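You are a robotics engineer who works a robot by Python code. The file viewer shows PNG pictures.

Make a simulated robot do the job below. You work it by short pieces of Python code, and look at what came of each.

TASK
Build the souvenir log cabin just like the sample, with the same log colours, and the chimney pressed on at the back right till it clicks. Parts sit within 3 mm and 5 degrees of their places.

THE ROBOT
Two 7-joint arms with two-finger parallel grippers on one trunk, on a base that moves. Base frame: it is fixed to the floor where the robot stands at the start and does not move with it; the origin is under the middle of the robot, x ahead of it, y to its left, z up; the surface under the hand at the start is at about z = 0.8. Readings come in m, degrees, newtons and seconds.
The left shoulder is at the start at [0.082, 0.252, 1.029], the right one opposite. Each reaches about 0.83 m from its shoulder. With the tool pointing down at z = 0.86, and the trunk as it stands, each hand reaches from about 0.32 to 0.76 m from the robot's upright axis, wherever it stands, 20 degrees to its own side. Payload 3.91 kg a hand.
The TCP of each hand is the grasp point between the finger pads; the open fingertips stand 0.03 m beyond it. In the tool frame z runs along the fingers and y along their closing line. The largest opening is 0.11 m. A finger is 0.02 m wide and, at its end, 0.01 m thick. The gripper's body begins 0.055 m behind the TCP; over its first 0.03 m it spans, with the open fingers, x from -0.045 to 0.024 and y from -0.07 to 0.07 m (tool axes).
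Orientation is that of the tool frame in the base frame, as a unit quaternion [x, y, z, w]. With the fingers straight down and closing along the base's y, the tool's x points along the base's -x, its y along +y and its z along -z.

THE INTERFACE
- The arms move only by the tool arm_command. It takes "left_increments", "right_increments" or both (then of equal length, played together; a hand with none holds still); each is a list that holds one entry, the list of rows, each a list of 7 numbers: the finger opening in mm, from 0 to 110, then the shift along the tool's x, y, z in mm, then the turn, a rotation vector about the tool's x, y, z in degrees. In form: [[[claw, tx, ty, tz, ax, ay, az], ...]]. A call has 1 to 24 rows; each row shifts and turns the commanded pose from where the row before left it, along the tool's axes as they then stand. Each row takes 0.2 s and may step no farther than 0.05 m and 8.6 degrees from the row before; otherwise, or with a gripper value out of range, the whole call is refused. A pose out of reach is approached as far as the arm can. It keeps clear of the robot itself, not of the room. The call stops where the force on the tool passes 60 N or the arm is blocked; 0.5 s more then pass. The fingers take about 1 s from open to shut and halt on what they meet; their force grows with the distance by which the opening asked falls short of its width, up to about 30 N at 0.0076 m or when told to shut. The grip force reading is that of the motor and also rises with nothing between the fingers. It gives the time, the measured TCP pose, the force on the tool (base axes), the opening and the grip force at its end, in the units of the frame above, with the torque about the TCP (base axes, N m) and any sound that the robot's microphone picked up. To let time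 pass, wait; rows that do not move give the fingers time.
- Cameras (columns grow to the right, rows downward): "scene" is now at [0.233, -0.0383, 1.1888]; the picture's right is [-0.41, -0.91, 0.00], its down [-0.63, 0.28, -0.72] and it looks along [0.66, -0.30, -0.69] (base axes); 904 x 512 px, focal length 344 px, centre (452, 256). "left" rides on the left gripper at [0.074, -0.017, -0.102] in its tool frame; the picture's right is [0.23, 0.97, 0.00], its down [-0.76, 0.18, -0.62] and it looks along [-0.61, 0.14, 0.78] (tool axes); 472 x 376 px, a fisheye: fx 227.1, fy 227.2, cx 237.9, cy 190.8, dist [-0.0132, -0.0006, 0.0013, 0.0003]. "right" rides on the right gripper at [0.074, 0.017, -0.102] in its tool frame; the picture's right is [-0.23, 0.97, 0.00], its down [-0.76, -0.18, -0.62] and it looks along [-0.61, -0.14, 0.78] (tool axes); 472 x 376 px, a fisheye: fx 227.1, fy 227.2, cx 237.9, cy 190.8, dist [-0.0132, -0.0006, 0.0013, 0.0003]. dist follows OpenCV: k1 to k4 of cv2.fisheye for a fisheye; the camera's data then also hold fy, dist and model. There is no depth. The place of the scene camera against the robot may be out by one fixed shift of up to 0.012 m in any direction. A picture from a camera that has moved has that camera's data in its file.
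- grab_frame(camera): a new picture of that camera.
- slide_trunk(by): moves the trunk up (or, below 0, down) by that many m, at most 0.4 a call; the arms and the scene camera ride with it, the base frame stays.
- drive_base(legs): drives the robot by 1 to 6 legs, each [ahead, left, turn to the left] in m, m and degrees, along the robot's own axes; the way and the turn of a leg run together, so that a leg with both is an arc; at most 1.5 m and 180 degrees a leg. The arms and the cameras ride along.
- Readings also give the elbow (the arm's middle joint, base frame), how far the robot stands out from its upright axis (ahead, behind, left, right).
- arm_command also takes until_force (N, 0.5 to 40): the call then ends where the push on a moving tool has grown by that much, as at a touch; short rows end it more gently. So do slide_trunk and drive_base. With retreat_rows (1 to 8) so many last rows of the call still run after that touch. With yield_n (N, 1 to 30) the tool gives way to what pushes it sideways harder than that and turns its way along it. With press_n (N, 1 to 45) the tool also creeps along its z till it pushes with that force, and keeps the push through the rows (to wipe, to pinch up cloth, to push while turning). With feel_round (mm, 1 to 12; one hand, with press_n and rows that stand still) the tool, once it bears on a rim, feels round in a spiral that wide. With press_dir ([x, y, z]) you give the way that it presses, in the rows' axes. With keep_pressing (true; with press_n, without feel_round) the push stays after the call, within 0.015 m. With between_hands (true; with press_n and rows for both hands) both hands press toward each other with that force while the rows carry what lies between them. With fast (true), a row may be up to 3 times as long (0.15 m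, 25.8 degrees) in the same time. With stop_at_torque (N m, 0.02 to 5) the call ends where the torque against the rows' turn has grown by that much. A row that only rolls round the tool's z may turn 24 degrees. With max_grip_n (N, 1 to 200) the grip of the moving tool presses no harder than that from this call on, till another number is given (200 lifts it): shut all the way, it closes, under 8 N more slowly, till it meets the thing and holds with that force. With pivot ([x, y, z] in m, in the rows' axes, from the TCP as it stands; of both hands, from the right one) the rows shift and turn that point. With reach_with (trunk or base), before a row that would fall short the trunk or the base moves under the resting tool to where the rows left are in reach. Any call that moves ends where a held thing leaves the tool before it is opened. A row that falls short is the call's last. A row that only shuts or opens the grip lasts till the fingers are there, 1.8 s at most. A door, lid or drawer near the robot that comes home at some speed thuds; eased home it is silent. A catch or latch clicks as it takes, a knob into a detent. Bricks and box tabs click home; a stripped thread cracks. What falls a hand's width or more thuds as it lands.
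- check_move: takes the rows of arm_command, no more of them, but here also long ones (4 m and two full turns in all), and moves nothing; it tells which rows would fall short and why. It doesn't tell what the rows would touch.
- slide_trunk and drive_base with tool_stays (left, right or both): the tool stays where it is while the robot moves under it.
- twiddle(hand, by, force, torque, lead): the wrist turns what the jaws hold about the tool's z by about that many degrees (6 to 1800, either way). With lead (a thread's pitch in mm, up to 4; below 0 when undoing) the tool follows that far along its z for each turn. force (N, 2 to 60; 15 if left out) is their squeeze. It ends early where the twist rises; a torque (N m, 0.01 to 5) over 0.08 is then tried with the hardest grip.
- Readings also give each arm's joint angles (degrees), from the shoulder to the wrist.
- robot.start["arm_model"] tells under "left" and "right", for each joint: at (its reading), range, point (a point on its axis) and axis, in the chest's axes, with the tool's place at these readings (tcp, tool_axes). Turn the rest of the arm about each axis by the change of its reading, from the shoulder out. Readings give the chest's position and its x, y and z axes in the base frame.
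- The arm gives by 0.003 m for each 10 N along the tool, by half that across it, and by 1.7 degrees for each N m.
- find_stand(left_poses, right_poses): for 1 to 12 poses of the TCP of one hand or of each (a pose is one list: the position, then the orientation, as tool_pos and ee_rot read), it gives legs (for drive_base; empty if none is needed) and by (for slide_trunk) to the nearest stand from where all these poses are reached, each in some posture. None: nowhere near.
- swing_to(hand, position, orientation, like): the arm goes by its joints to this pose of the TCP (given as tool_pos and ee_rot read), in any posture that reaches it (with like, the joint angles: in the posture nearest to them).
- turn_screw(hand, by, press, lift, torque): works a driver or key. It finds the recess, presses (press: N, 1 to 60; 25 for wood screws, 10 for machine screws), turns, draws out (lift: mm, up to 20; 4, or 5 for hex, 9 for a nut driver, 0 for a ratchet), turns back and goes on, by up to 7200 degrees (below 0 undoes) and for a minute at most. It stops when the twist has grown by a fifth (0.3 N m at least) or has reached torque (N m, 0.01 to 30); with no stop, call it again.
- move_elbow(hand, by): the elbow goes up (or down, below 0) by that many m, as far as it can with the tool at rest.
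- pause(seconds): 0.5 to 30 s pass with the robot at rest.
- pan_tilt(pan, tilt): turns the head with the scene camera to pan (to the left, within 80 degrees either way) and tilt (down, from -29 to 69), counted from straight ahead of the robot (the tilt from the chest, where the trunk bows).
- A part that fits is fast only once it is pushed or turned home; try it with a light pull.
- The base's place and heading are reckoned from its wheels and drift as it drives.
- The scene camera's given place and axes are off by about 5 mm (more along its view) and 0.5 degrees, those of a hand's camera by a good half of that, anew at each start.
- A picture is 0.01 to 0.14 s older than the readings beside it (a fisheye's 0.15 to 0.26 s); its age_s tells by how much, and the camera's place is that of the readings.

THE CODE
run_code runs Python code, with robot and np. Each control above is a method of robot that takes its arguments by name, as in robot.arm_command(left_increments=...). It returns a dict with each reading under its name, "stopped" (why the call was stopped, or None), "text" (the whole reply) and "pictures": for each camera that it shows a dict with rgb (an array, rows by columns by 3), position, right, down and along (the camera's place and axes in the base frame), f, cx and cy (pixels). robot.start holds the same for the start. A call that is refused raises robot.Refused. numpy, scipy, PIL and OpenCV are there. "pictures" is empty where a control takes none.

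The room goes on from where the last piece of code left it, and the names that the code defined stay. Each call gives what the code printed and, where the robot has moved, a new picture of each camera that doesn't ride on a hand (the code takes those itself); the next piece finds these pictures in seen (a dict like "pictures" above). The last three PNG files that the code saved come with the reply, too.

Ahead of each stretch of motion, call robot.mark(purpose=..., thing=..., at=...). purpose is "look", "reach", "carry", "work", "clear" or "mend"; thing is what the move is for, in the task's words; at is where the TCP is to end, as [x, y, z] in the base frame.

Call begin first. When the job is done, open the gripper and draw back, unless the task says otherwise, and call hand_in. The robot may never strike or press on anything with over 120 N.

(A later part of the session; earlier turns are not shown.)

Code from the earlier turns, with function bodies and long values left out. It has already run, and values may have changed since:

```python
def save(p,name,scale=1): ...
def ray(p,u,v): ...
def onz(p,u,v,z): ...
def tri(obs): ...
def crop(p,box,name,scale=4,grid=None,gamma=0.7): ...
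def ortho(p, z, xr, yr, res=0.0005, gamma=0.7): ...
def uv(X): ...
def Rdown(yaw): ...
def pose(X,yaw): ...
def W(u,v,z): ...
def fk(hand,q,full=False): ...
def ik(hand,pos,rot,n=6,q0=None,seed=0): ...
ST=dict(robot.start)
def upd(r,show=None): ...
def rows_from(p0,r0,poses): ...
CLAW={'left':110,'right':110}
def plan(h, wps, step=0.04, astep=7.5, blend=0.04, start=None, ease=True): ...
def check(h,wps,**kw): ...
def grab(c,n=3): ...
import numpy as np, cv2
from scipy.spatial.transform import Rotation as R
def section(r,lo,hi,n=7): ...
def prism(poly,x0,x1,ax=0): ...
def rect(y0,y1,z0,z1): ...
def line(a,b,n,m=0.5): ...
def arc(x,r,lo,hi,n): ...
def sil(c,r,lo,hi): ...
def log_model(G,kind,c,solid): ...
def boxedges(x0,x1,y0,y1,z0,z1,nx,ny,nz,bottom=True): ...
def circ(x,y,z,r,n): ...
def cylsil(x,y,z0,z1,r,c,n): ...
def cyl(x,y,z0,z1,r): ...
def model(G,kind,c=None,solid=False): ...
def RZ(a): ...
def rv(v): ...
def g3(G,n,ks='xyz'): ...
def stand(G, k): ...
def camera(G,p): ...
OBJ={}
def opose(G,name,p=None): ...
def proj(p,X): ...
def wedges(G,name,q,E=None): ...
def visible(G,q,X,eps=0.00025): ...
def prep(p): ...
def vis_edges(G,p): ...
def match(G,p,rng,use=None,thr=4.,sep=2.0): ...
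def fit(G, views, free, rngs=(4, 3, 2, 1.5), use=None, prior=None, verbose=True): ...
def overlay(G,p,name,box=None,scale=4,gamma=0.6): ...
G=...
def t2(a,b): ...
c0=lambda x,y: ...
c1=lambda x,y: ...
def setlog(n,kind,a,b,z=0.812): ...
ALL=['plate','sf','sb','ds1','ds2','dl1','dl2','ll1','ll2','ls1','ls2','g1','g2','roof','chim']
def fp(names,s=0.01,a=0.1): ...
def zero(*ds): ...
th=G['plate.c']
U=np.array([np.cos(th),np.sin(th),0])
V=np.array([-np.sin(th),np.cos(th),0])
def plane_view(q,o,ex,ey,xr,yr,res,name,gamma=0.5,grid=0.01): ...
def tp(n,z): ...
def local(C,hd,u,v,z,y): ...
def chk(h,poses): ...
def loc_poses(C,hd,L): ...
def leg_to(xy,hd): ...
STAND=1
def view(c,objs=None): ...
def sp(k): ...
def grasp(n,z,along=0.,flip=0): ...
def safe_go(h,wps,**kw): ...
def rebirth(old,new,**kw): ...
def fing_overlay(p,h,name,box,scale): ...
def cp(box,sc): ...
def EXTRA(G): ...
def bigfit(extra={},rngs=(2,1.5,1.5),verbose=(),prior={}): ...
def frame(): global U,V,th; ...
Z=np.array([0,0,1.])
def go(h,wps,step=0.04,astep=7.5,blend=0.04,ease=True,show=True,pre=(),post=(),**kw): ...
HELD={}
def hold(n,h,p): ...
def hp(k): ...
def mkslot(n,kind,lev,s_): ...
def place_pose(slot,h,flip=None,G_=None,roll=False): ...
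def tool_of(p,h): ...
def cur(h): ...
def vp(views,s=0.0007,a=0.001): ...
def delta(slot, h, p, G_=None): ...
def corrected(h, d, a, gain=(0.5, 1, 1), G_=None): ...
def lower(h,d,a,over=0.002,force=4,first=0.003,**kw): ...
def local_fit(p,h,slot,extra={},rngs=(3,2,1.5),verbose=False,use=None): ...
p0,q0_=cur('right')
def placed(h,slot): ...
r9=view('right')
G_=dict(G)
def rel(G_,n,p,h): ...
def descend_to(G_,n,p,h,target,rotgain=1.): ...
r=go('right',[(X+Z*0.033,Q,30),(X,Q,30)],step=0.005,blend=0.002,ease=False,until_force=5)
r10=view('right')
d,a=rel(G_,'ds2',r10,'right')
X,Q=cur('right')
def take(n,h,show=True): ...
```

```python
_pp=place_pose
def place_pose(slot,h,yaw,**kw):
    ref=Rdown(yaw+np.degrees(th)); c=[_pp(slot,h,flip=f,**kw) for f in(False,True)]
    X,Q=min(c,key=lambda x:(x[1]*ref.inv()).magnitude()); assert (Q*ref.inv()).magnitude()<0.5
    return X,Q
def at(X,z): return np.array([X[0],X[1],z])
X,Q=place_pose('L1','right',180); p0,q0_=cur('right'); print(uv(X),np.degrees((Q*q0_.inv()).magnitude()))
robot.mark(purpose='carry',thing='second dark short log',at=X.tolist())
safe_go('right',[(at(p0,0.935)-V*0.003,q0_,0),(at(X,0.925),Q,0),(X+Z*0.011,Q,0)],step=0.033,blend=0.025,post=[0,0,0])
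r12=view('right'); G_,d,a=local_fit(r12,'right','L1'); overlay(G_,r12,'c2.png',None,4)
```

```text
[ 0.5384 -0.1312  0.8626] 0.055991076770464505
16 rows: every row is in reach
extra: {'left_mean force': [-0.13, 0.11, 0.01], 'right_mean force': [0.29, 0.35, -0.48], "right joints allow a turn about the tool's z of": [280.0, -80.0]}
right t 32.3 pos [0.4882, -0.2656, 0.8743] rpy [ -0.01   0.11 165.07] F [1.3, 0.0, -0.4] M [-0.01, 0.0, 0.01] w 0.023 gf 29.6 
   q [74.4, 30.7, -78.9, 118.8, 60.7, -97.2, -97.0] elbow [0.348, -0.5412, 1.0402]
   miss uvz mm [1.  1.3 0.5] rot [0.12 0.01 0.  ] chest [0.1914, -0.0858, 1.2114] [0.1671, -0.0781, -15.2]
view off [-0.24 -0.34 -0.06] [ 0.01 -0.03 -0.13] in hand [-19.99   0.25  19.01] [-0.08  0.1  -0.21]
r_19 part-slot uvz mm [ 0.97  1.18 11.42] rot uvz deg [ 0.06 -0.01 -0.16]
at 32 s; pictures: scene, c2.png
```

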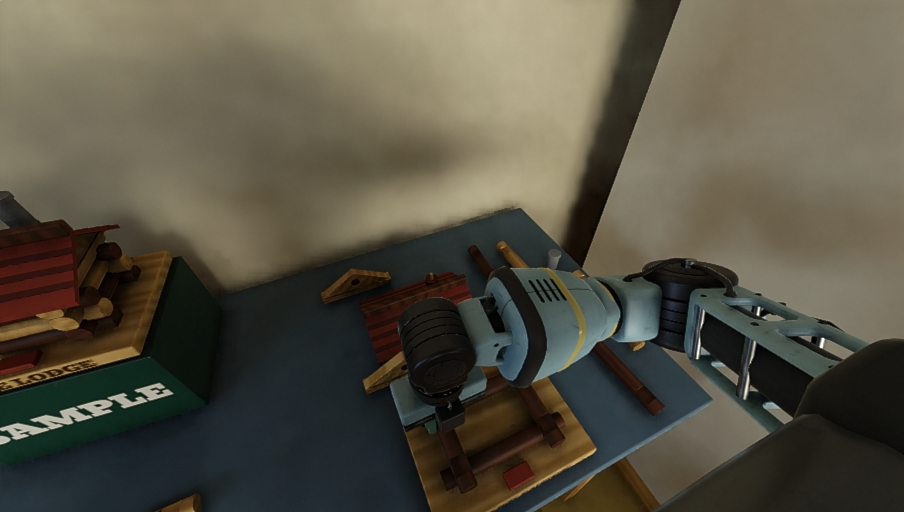

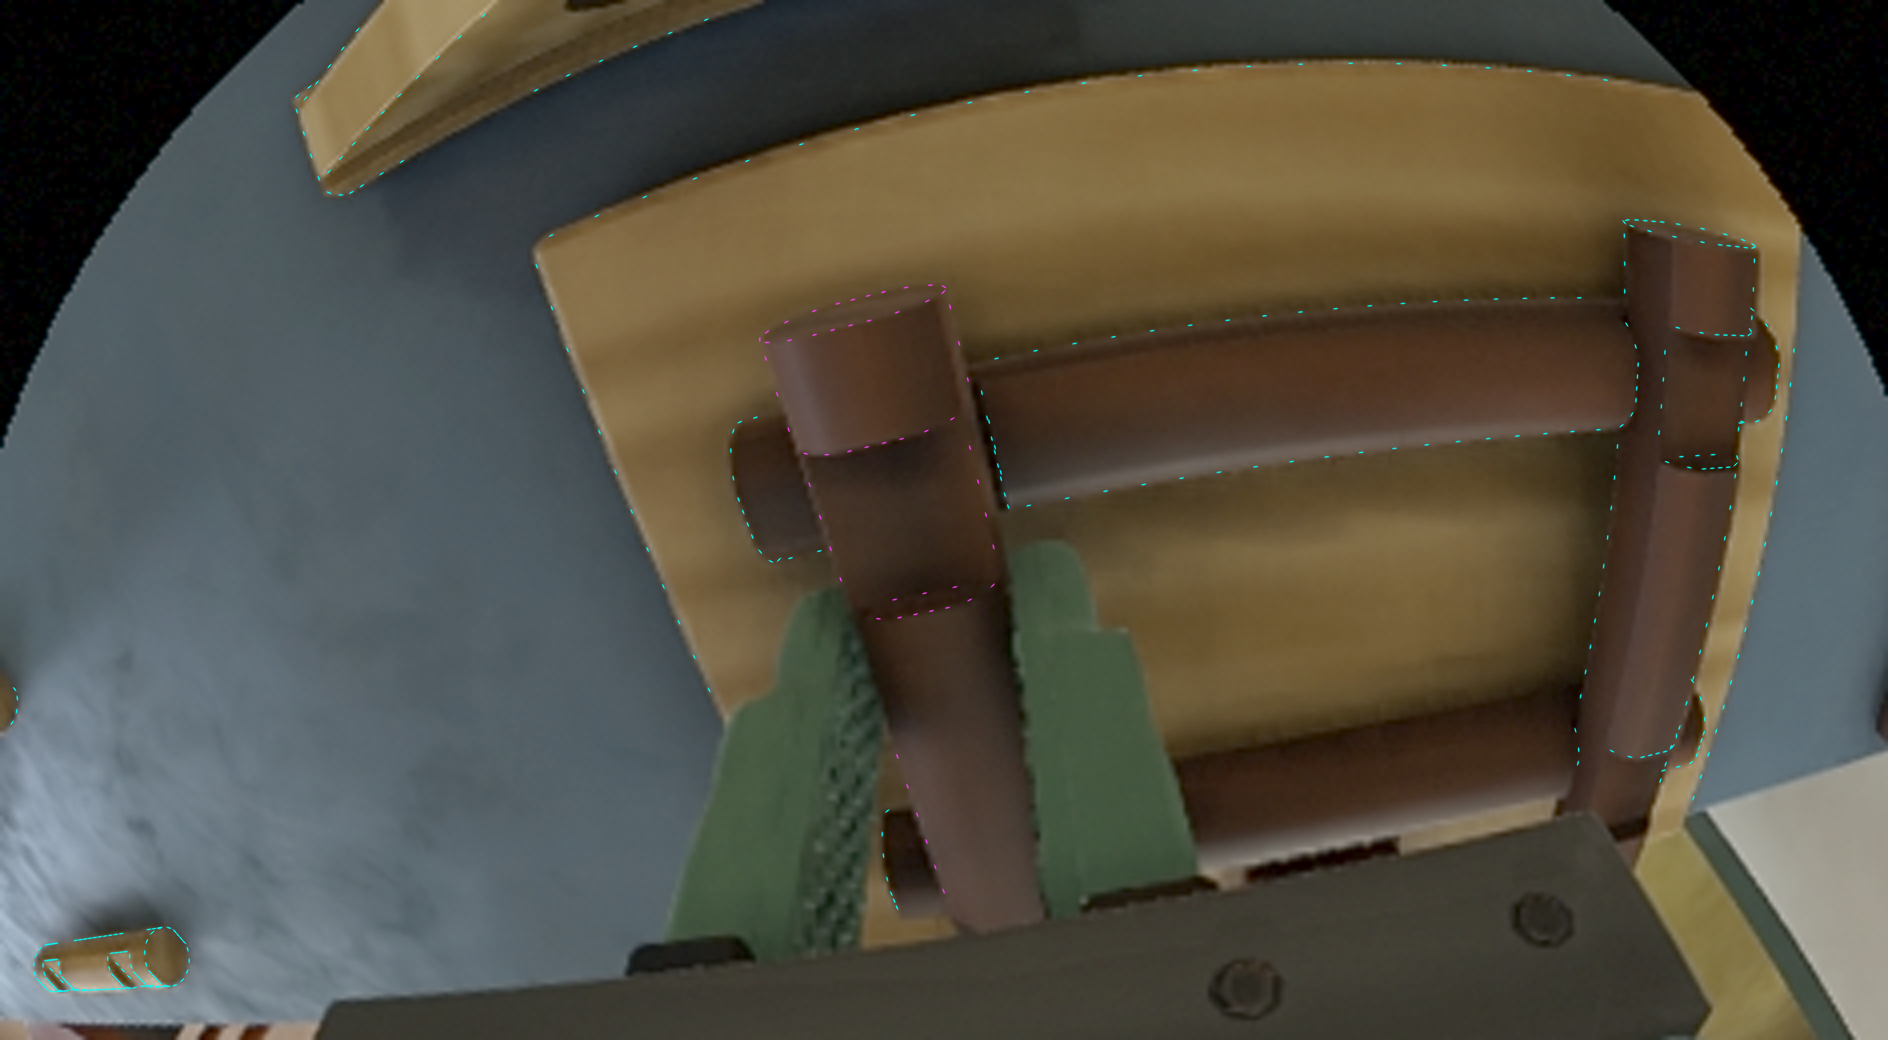

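```python
r=lower('right',d*[0.8,0.8,1],a,G_=G_)
r13=view('right'); G_,d,a=local_fit(r13,'right','L1'); overlay(G_,r13,'c2.png',None,3)
```

```text
STOPPED: stopped in row 6 (right hand): the force on the tool changed by as much as was asked; the commanded pose now lies on the row's line, as far along as the tool got
extra: {"right joints allow a turn about the tool's z of": [280.0, -80.0], 'stopped in row 6 (right hand)': "the force on the tool changed by as much as was asked; the commanded pose now lies on the row's line, as far along as the tool got"}
right t 34.1 pos [0.4877, -0.2671, 0.8629] rpy [ -0.01   0.11 165.18] F [-0.8, -0.6, 0.5] M [-0.04, 0.02, 0.03] w 0.023 gf 29.4 
   q [73.5, 30.8, -79.7, 118.1, 59.4, -96.0, -97.5] elbow [0.3468, -0.5433, 1.0345]
   miss uvz mm [-0.4 -0.2  2. ] rot [ 0.    0.06 -0.18] chest [0.1912, -0.0858, 1.2113] [0.1671, -0.0781, -15.2]
view off [0.15 0.05 0.22] [-0.   -0.08  0.  ] in hand [-19.98   0.24  19.01] [-0.08  0.1  -0.21]
r_20 part-slot uvz mm [0.1  0.32 0.25] rot uvz deg [ 0.03  0.02 -0.04]
at 34 s; pictures: scene, c2.png
```

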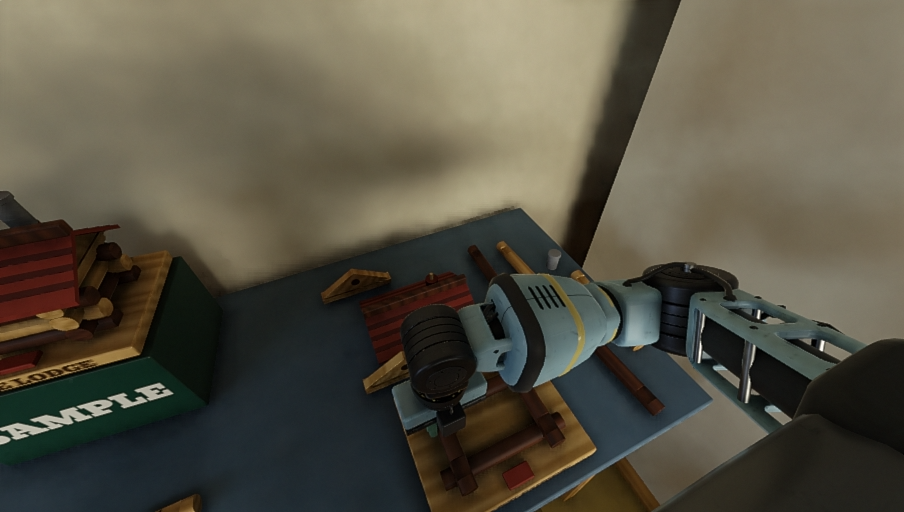

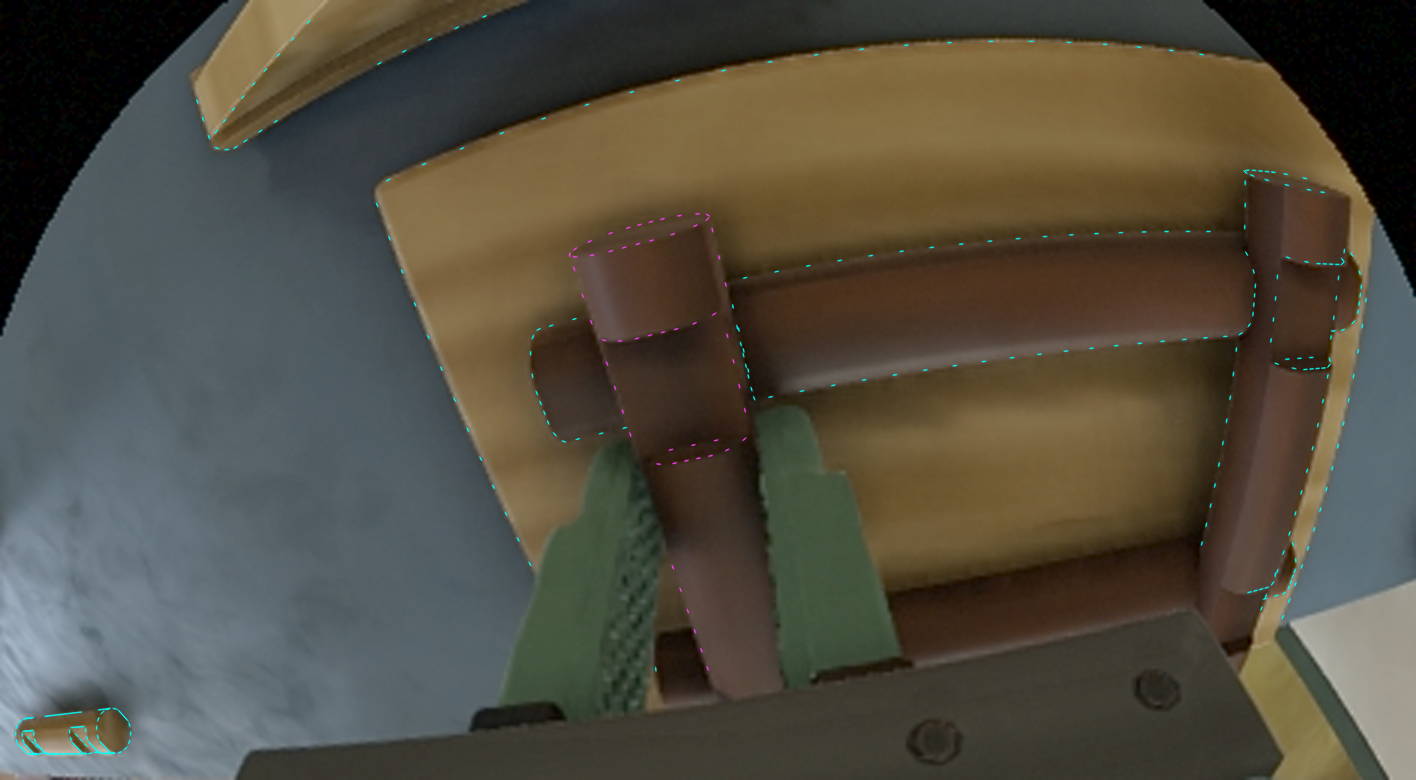

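```python
def release_and_hover(h,slot,thing,n,nthing,flip,ztravel,zgrasp,zhover,open1=36,open2=42,along=0.,via=(),**kw):
    p0,q0_=cur(h); X,Q=grasp(n,zgrasp,along,flip); Ms,ts=stand(G,STAND); X=Ms.T@(X-ts); Q=R.from_matrix(Ms.T)*Q
    wps=[(at(p0,ztravel),q0_,open1)]+list(via)+[(at(X,max(ztravel,zhover+0.03)),Q,open2),(at(X,zhover),Q,open2)]
    print('turn',np.degrees((Q*q0_.inv()).as_rotvec()).round(0))
    assert 'every row is in reach' in check(h,wps,step=0.04,astep=8,blend=0.025)['text']
    robot.mark(purpose='clear',thing=thing,at=at(p0,ztravel).tolist())
    go(h,[],pre=[open1],show=False); placed(h,slot)
    robot.mark(purpose='reach',thing=nthing,at=X.tolist())
    go(h,wps,step=0.04,astep=8,blend=0.025,post=[open2]*2)
    return look_pick(h,n)
def look_pick(h,n):
    p=view(h); G_=dict(G); fit(G_,[p],{**vp([p],0.002,0.002),**fp([n],0.002,0.01)},rngs=(4,3,2,1.5)); overlay(G_,p,'c2.png',None,3); rel(G_,n,p,h)
    return p,G_
r14,G_=release_and_hover('right','L1','second dark short log','ll2','light long log',180,0.925,0.834,0.868)
```

```text
turn [-0.  0.  3.]
14 rows: every row is in reach
extra: {'left_mean force': [-0.11, 0.1, 0.05], 'right_mean force': [-0.16, 0.09, 0.34], "right joints allow a turn about the tool's z of": [280.0, -80.0]}
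   miss uvz mm [-0. -0. -0.] rot [-0.01 -0.    0.01] chest [0.1913, -0.0858, 1.2113] [0.1671, -0.0781, -15.2]
extra: {'left_mean force': [-0.06, -0.03, 0.26], 'right_mean force': [-0.29, 0.28, -0.32], "right joints allow a turn about the tool's z of": [350.0, 0.0]}
right t 37.9 pos [0.6368, -0.6172, 0.8665] rpy [  0.14  -0.22 168.86] F [-0.9, 0.5, 0.4] M [0.02, 0.0, -0.02] w 0.0418 gf 0.0 
   q [83.1, 40.9, -67.9, 59.1, 71.1, -84.3, -168.5] elbow [0.3322, -0.5914, 1.0985]
   miss uvz mm [ 1.5 -0.1 -1.2] rot [-0.04  0.2   0.27] chest [0.1913, -0.0858, 1.2114] [0.1671, -0.0781, -15.2]
med|e| {'r_21': (0.28, 546)}
r_21.x -1.78(0.27); r_21.y 0.06(0.19); r_21.z 0.34(0.17); r_21.a 0.11(0.03); r_21.b 0.12(0.07); r_21.c -0.04(0.04); ll2.x 633.85(0.20); ll2.y -617.34(0.17); ll2.c -11.50(0.10)
TCP in ll2 [-0.27 -0.36 51.91] [0.06 0.34 0.27]
at 38 s; pictures: scene, c2.png
```

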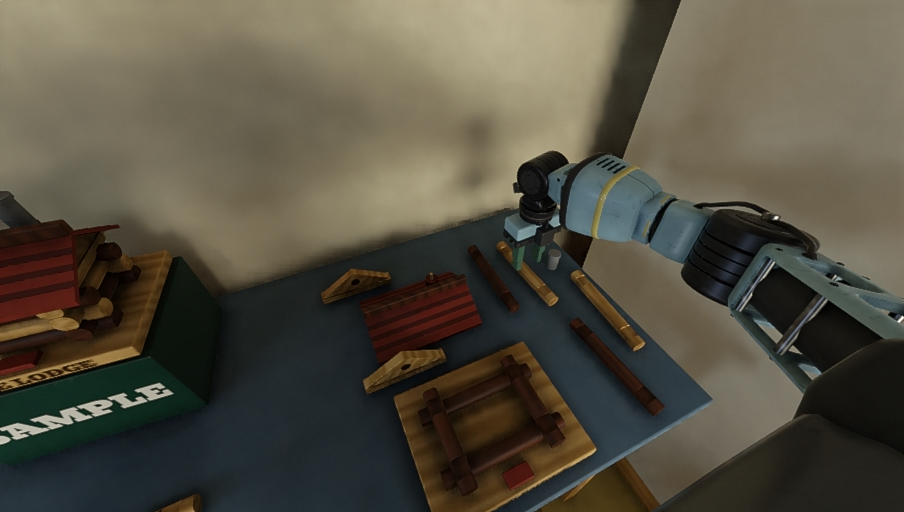

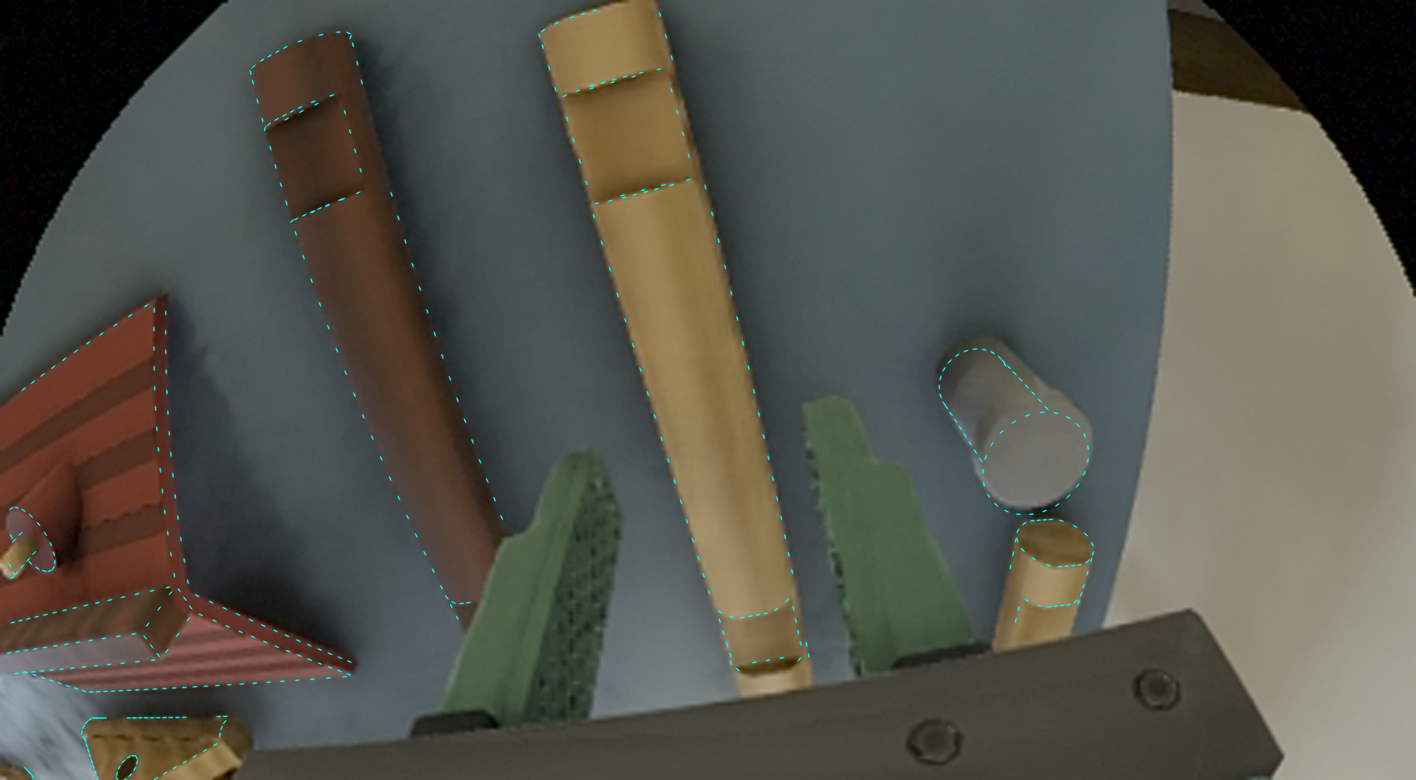

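```python
def pick(h,n,p,G_,zrel=0.019,along=0.,wrange=(0.021,0.025)):
    for q in 'xyc': G[n+'.'+q]=G_.get(n+'.'+q,0)
    X,Q=descend_to(G_,n,p,h,(along,0,zrel)); c=CLAW[h]; p0=cur(h)[0]
    safe_go(h,[(at(X,p0[2]-0.01),Q,c),(X,Q,c)],step=0.015,blend=0.005,post=[c,0])
    w=ST[h+'_gripper_width']; assert wrange[0]<w<wrange[1],w
    return take(n,h)
def carry(h,slot,yaw,thing,zlift,zover,hover=0.011,via=()):
    X,Q=place_pose(slot,h,yaw); p0,q0_=cur(h); print(uv(X),'turn',np.degrees((Q*q0_.inv()).as_rotvec()).round(0))
    robot.mark(purpose='carry',thing=thing,at=X.tolist())
    safe_go(h,[(at(p0,zlift),q0_,0)]+list(via)+[(at(X,zover),Q,0),(X+Z*hover,Q,0)],step=0.033,astep=8,blend=0.02,post=[0,0,0])
    p=view(h); G_,d,a=local_fit(p,h,slot); overlay(G_,p,'c2.png',None,4); return p,G_,d,a
r15=pick('right','ll2',r14,G_)
r16,G_,d,a=carry('right','B2',90,'light long log',0.93,0.925)
```

```text
TCP in ll2 [-0.27 -0.36 51.91] [0.06 0.34 0.27]
4 rows: every row is in reach
extra: {'left_mean force': [-0.05, 0.13, -0.02], 'right_mean force': [0.02, 0.25, -0.12], "right joints allow a turn about the tool's z of": [350.0, 0.0]}
right t 40.0 pos [0.6373, -0.6169, 0.8344] rpy [  0.19   0.37 168.29] F [-0.1, 0.2, 0.2] M [0.0, 0.03, 0.0] w 0.0227 gf 30.2 
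   q [81.7, 39.4, -70.5, 55.5, 71.8, -79.4, -169.3] elbow [0.3347, -0.5825, 1.0891]
   miss uvz mm [-1.1 -0.2  1.6] rot [ 0.12 -0.21 -0.26] chest [0.1913, -0.0859, 1.2113] [0.1671, -0.0781, -15.2]
TCP in ll2 [ 0.35  0.27 19.73] [ 0.04 -0.37 -0.21]
expected in hand [-1.0539  0.0156 20.0662] [-0.0213  0.356   0.0001]
med|e| {'r_22': (0.31, 53)}
hll2.x -0.55(0.15); hll2.y 0.07(0.16); hll2.z 19.56(0.42); hll2.c 0.26(0.13); hll2.a 0.15(1.07); hll2.b 0.20(0.26)
[ 0.5632 -0.2017  0.8746] turn [  0.   0. -94.]
17 rows: every row is in reach
extra: {'left_mean force': [-0.11, 0.26, -0.18], 'right_mean force': [0.18, -0.49, -0.82], "right joints allow a turn about the tool's z of": [200.0, -160.0]}
right t 44.1 pos [0.4936, -0.342, 0.884] rpy [ 0.05  0.25 74.73] F [1.1, 0.2, -0.2] M [-0.01, -0.02, -0.01] w 0.0227 gf 30.1 
   q [71.6, 41.3, -71.3, 119.8, 62.7, -97.1, -17.7] elbow [0.3067, -0.5839, 1.0516]
   miss uvz mm [ 1.1 -0.2 -2.5] rot [ 0.01 -0.21  0.07] chest [0.1912, -0.0858, 1.2116] [0.1671, -0.0781, -15.2]
view off [0.73 0.38 0.54] [-0.   -0.08 -0.02] in hand [-0.5   0.1  19.44] [0.15 0.15 0.26]
r_23 part-slot uvz mm [1.95 0.32 9.18] rot uvz deg [-0.02 -0.43  0.04]
at 44 s; pictures: scene, c.png, c2.png
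```

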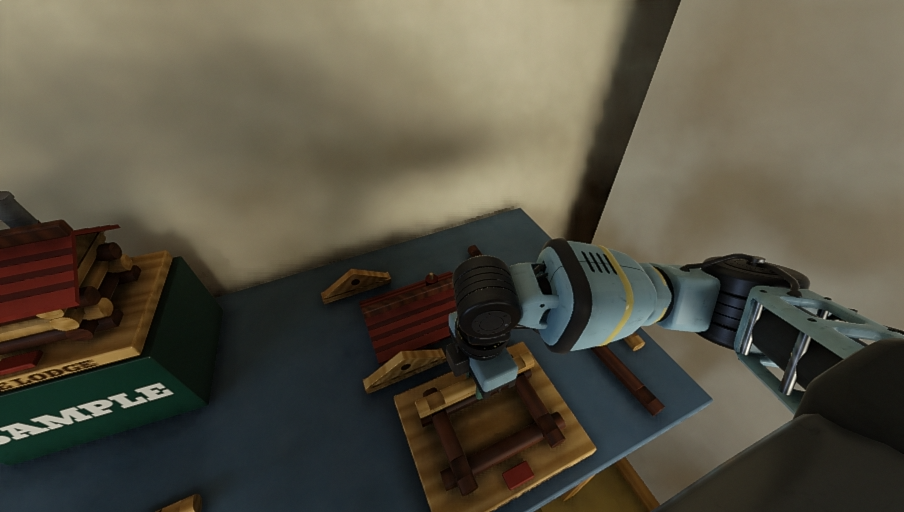

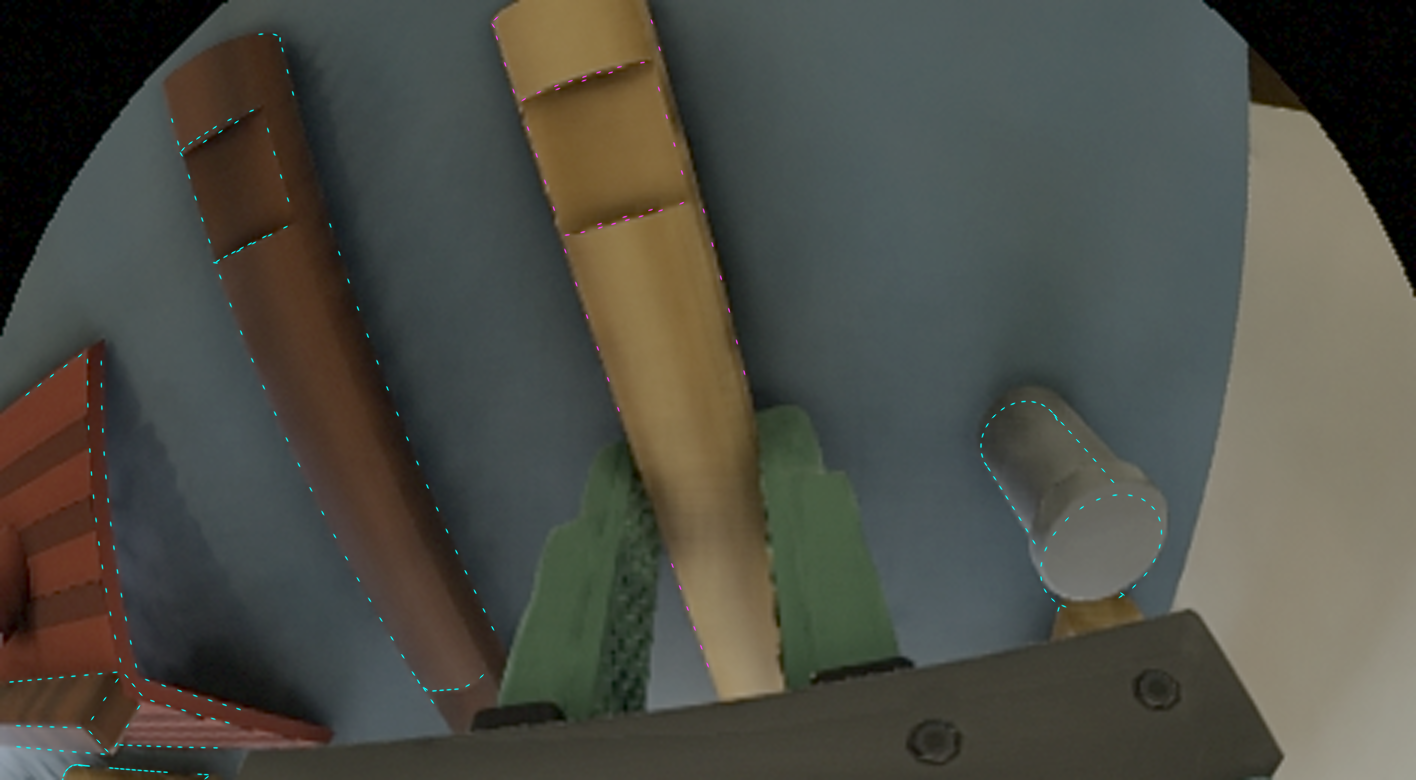

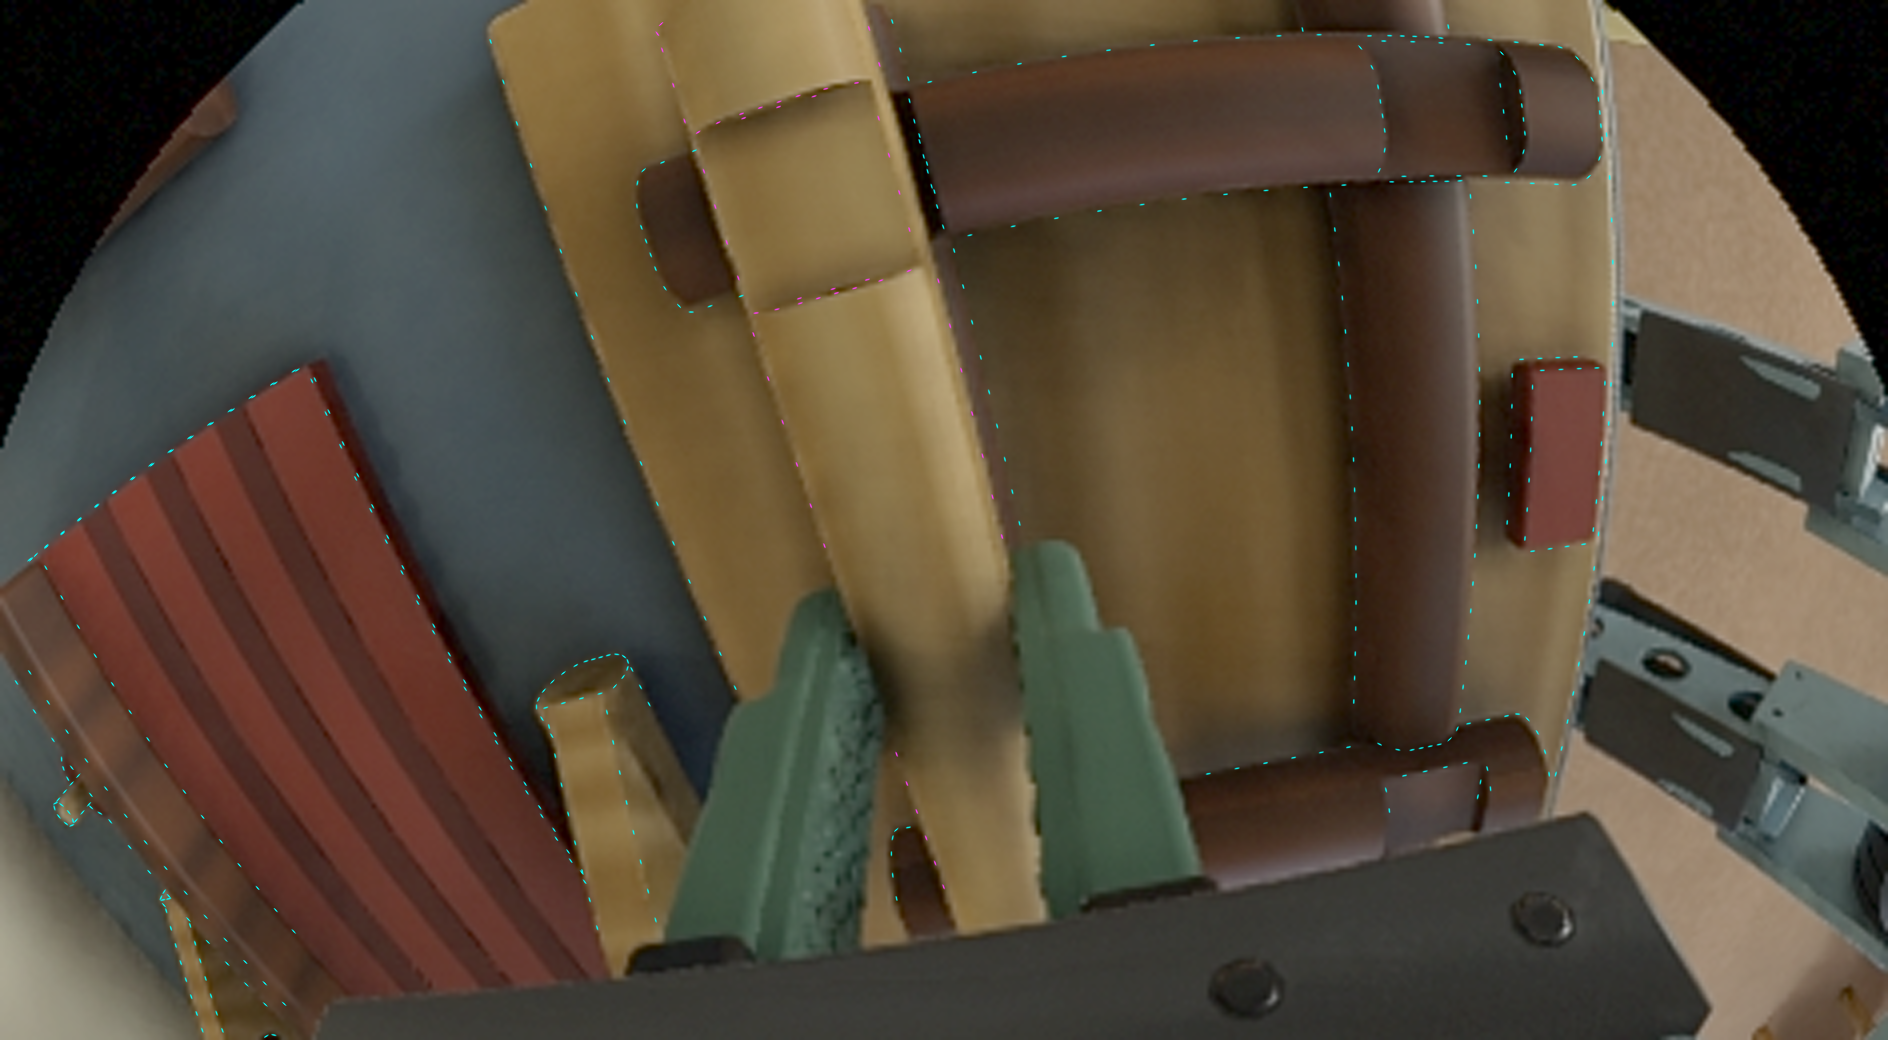

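```python
def seat(h,slot,G_,d,a,g=0.85,**kw):
    r=lower(h,d*[g,g,1],a*0.7,G_=G_,first=max(0.001,min(0.003,d[2]-0.008)),**kw)
    p=view(h); G_,d,a=local_fit(p,h,slot); overlay(G_,p,'c2.png',None,3); return p,G_,d,a
r17,G_,d,a=seat('right','B2',G_,d,a)
```

```text
extra: {'left_mean force': [-0.22, 0.33, -0.09], 'right_mean force': [-0.22, -0.73, 1.2], "right joints allow a turn about the tool's z of": [200.0, -160.0]}
right t 45.5 pos [0.4921, -0.3401, 0.8747] rpy [ 0.05  0.25 74.73] F [0.4, 0.6, 1.8] M [0.0, 0.04, -0.02] w 0.0227 gf 29.6 
   q [70.7, 41.1, -71.9, 119.4, 61.5, -96.2, -17.8] elbow [0.3026, -0.5818, 1.0464]
   miss uvz mm [-0.8  2.5  1.9] rot [ 0.05 -0.19  0.1 ] chest [0.191, -0.0857, 1.2117] [0.1671, -0.0781, -15.2]
view off [ 0.12 -1.41  0.54] [-0.01 -0.16 -0.08] in hand [-0.51  0.1  19.46] [0.15 0.17 0.24]
r_24 part-slot uvz mm [-0.31  0.74 -0.05] rot uvz deg [ 0.07 -0.4   0.05]
at 46 s; pictures: scene, c2.png
```

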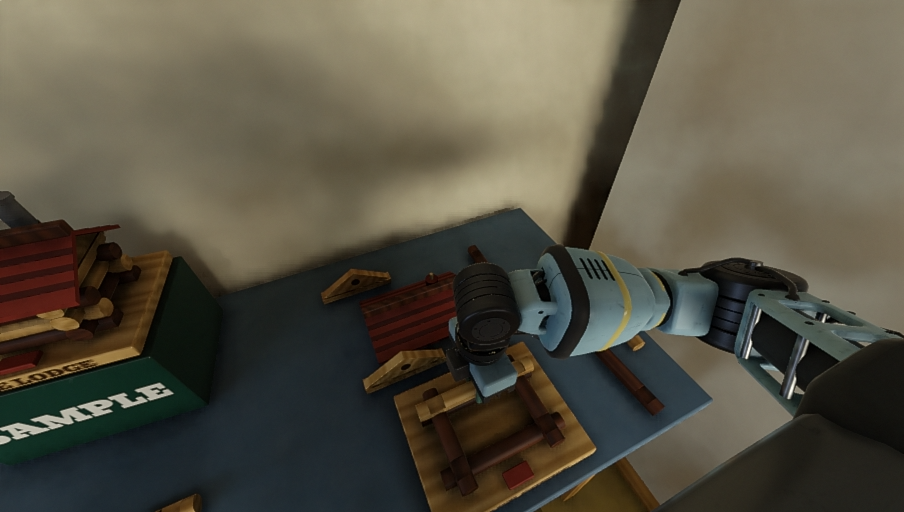

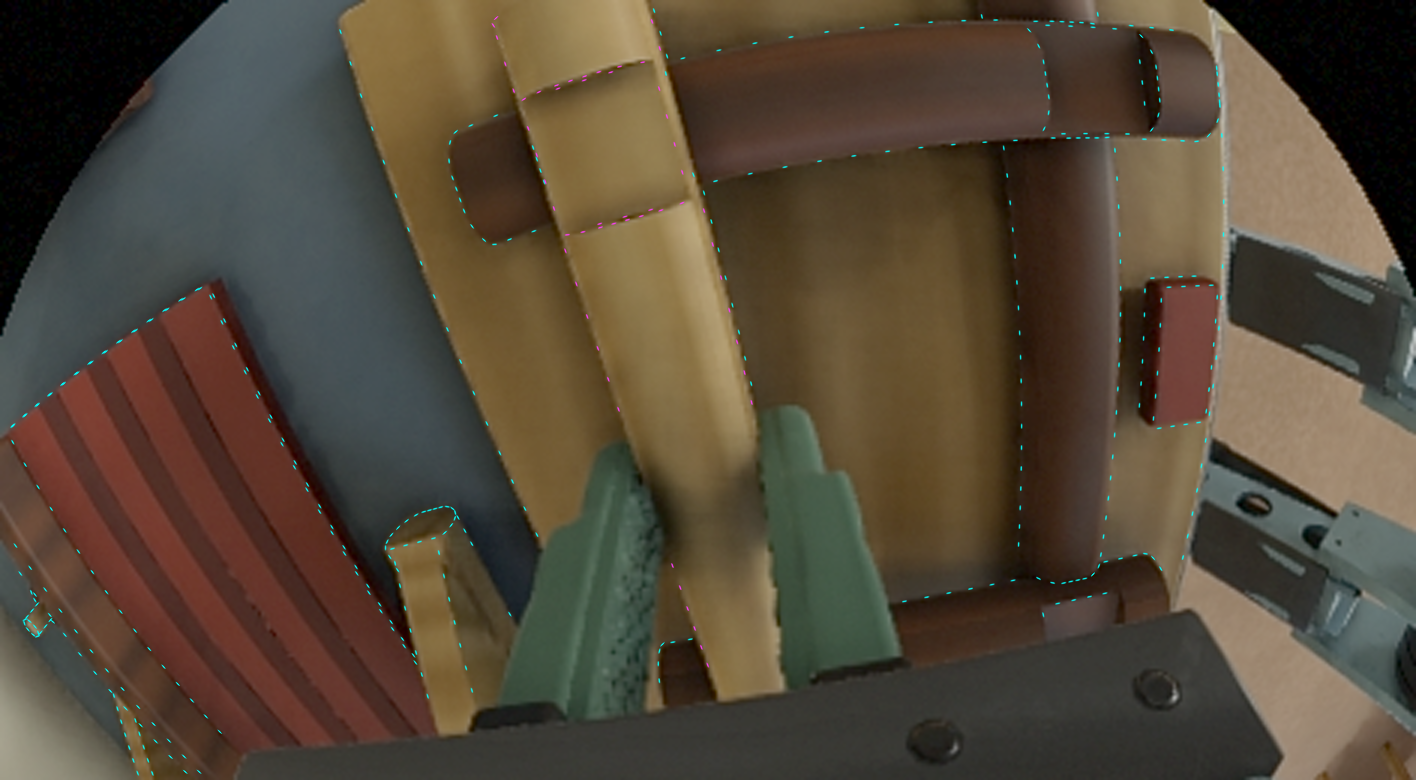

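```python
r18,G_=release_and_hover('right','B2','light long log','ll1','second light long log',0,0.925,0.834,0.868)
```

```text
turn [  0.  -0. -93.]
16 rows: every row is in reach
extra: {'left_mean force': [-0.04, 0.08, -0.07], 'right_mean force': [-0.1, -0.18, 0.79], "right joints allow a turn about the tool's z of": [200.0, -160.0]}
   miss uvz mm [ 0.7 -1.   0.2] rot [-0.4   0.09  0.  ] chest [0.1912, -0.0858, 1.2116] [0.1671, -0.0781, -15.2]
extra: {'left_mean force': [0.38, 0.13, 0.05], 'right_mean force': [0.17, -0.1, -0.8], "right joints allow a turn about the tool's z of": [150.0, -190.0]}
right t 49.8 pos [0.4637, -0.6667, 0.8659] rpy [  0.19   0.26 -18.3 ] F [-0.7, 0.6, 0.3] M [-0.02, 0.0, 0.0] w 0.0421 gf 0.0 
   q [60.1, 70.6, -53.9, 92.9, 75.2, -80.4, 21.7] elbow [0.1604, -0.6584, 1.1193]
   miss uvz mm [-0.3  0.1 -1.4] rot [0.2  0.28 0.03] chest [0.1912, -0.0857, 1.2115] [0.1671, -0.0781, -15.2]
med|e| {'r_25': (0.26, 258)}
r_25.x 0.20(0.28); r_25.y -0.17(0.35); r_25.z 0.23(0.40); r_25.a 0.03(0.09); r_25.b 0.04(0.09); r_25.c -0.08(0.07); ll1.x 463.24(0.31); ll1.y -666.61(0.25); ll1.c -18.19(0.12)
TCP in ll1 [-0.22  0.1  51.28] [ 0.19  0.33 -0.12]
at 50 s; pictures: scene, c2.png
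```

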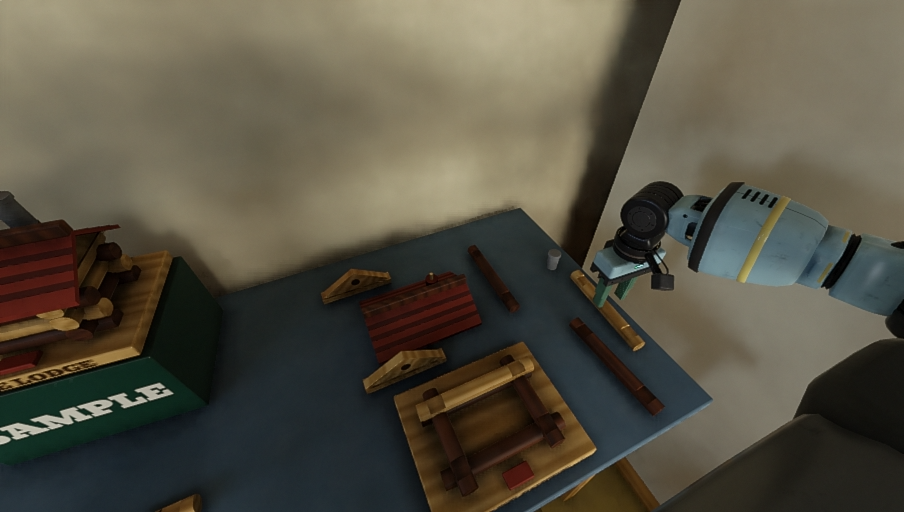

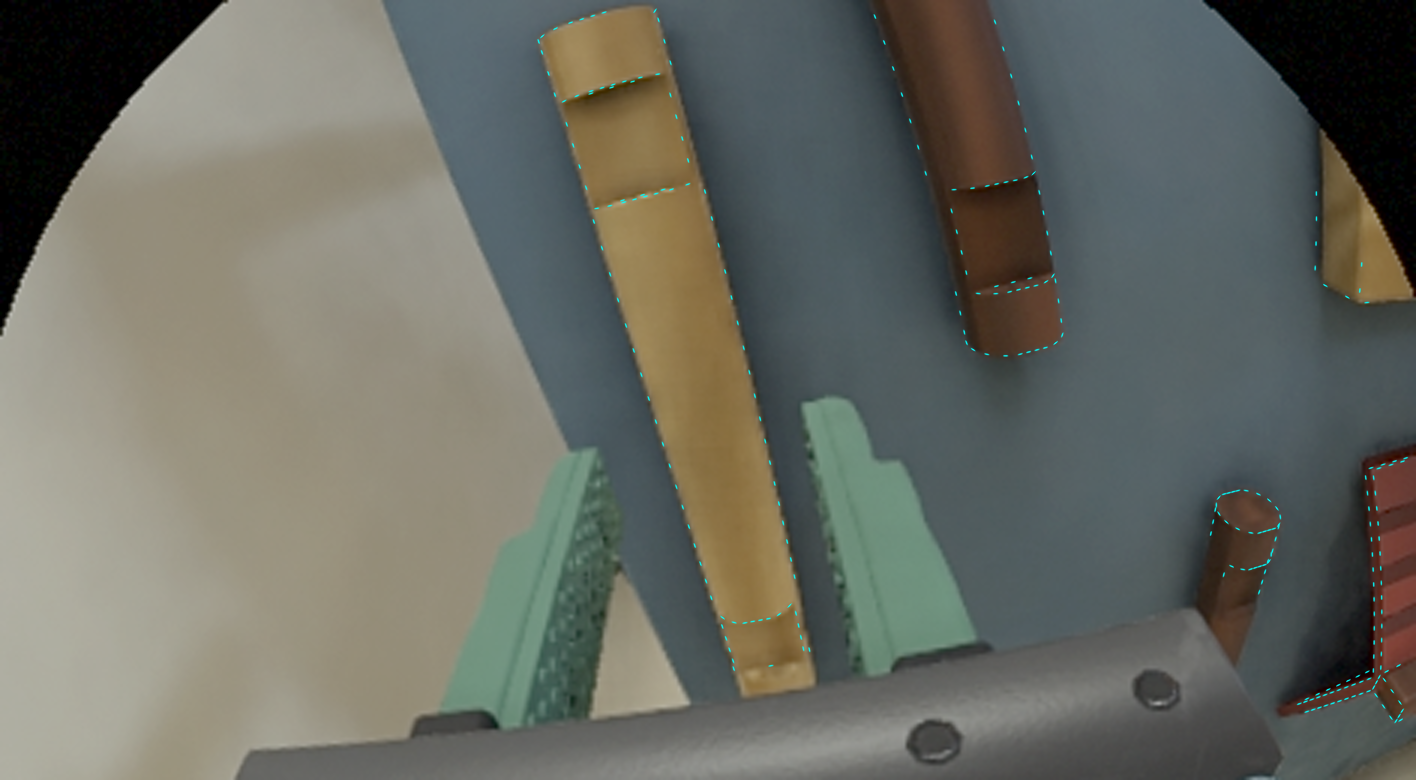

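```python
r19=pick('right','ll1',r18,G_)
r20,G_,d,a=carry('right','F2',90,'second light long log',0.925,0.92)
```

```text
TCP in ll1 [-0.22  0.1  51.28] [ 0.19  0.33 -0.12]
4 rows: every row is in reach
extra: {'left_mean force': [-0.19, 0.2, -0.08], 'right_mean force': [0.48, 0.31, -0.25], "right joints allow a turn about the tool's z of": [150.0, -190.0]}
right t 51.5 pos [0.4627, -0.6674, 0.8344] rpy [  0.02  -0.11 -18.3 ] F [-0.5, 0.2, -0.4] M [0.0, 0.07, 0.01] w 0.0229 gf 30.5 
   q [57.6, 68.9, -54.8, 90.3, 73.2, -76.5, 21.0] elbow [0.1645, -0.6548, 1.1066]
   miss uvz mm [ 0.4 -0.1  1.7] rot [ 0.01  0.02 -0.13] chest [0.1912, -0.0858, 1.2115] [0.1671, -0.0781, -15.2]
TCP in ll1 [-0.86 -1.1  20.04] [ 0.02 -0.05 -0.11]
expected in hand [ 0.2508 -0.0388 20.5502] [ 0.0073  0.0191 -0.    ]
med|e| {'r_26': (0.27, 55)}
hll1.x -0.56(0.14); hll1.y 0.03(0.15); hll1.z 20.17(0.41); hll1.c -179.91(0.13); hll1.a -0.02(1.06); hll1.b 0.01(0.26)
[ 0.4736 -0.2018  0.8752] turn [ 0.  0. 93.]
17 rows: every row is in reach
extra: {'left_mean force': [0.02, 0.25, 0.1], 'right_mean force': [0.26, 0.11, -0.38], "right joints allow a turn about the tool's z of": [190.0, -180.0]}
right t 55.6 pos [0.4036, -0.3179, 0.8828] rpy [ 0.    0.   74.56] F [0.1, 0.3, -0.9] M [0.03, -0.01, -0.01] w 0.0229 gf 30.3 
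   q [64.7, 45.1, -72.9, 136.8, 57.7, -100.4, -5.9] elbow [0.2719, -0.5965, 1.0336]
   miss uvz mm [-1.4  0.9 -2.7] rot [-0.07 -0.15 -0.28] chest [0.1912, -0.0858, 1.2115] [0.1671, -0.0781, -15.2]
view off [ 1.19 -1.41 -0.18] [0.12 0.03 0.04] in hand [-0.7   0.18 20.1 ] [  -0.02    0.05 -179.92]
r_27 part-slot uvz mm [-0.17  0.16  8.34] rot uvz deg [ 0.   -0.11 -0.24]
at 56 s; pictures: scene, c.png, c2.png
```

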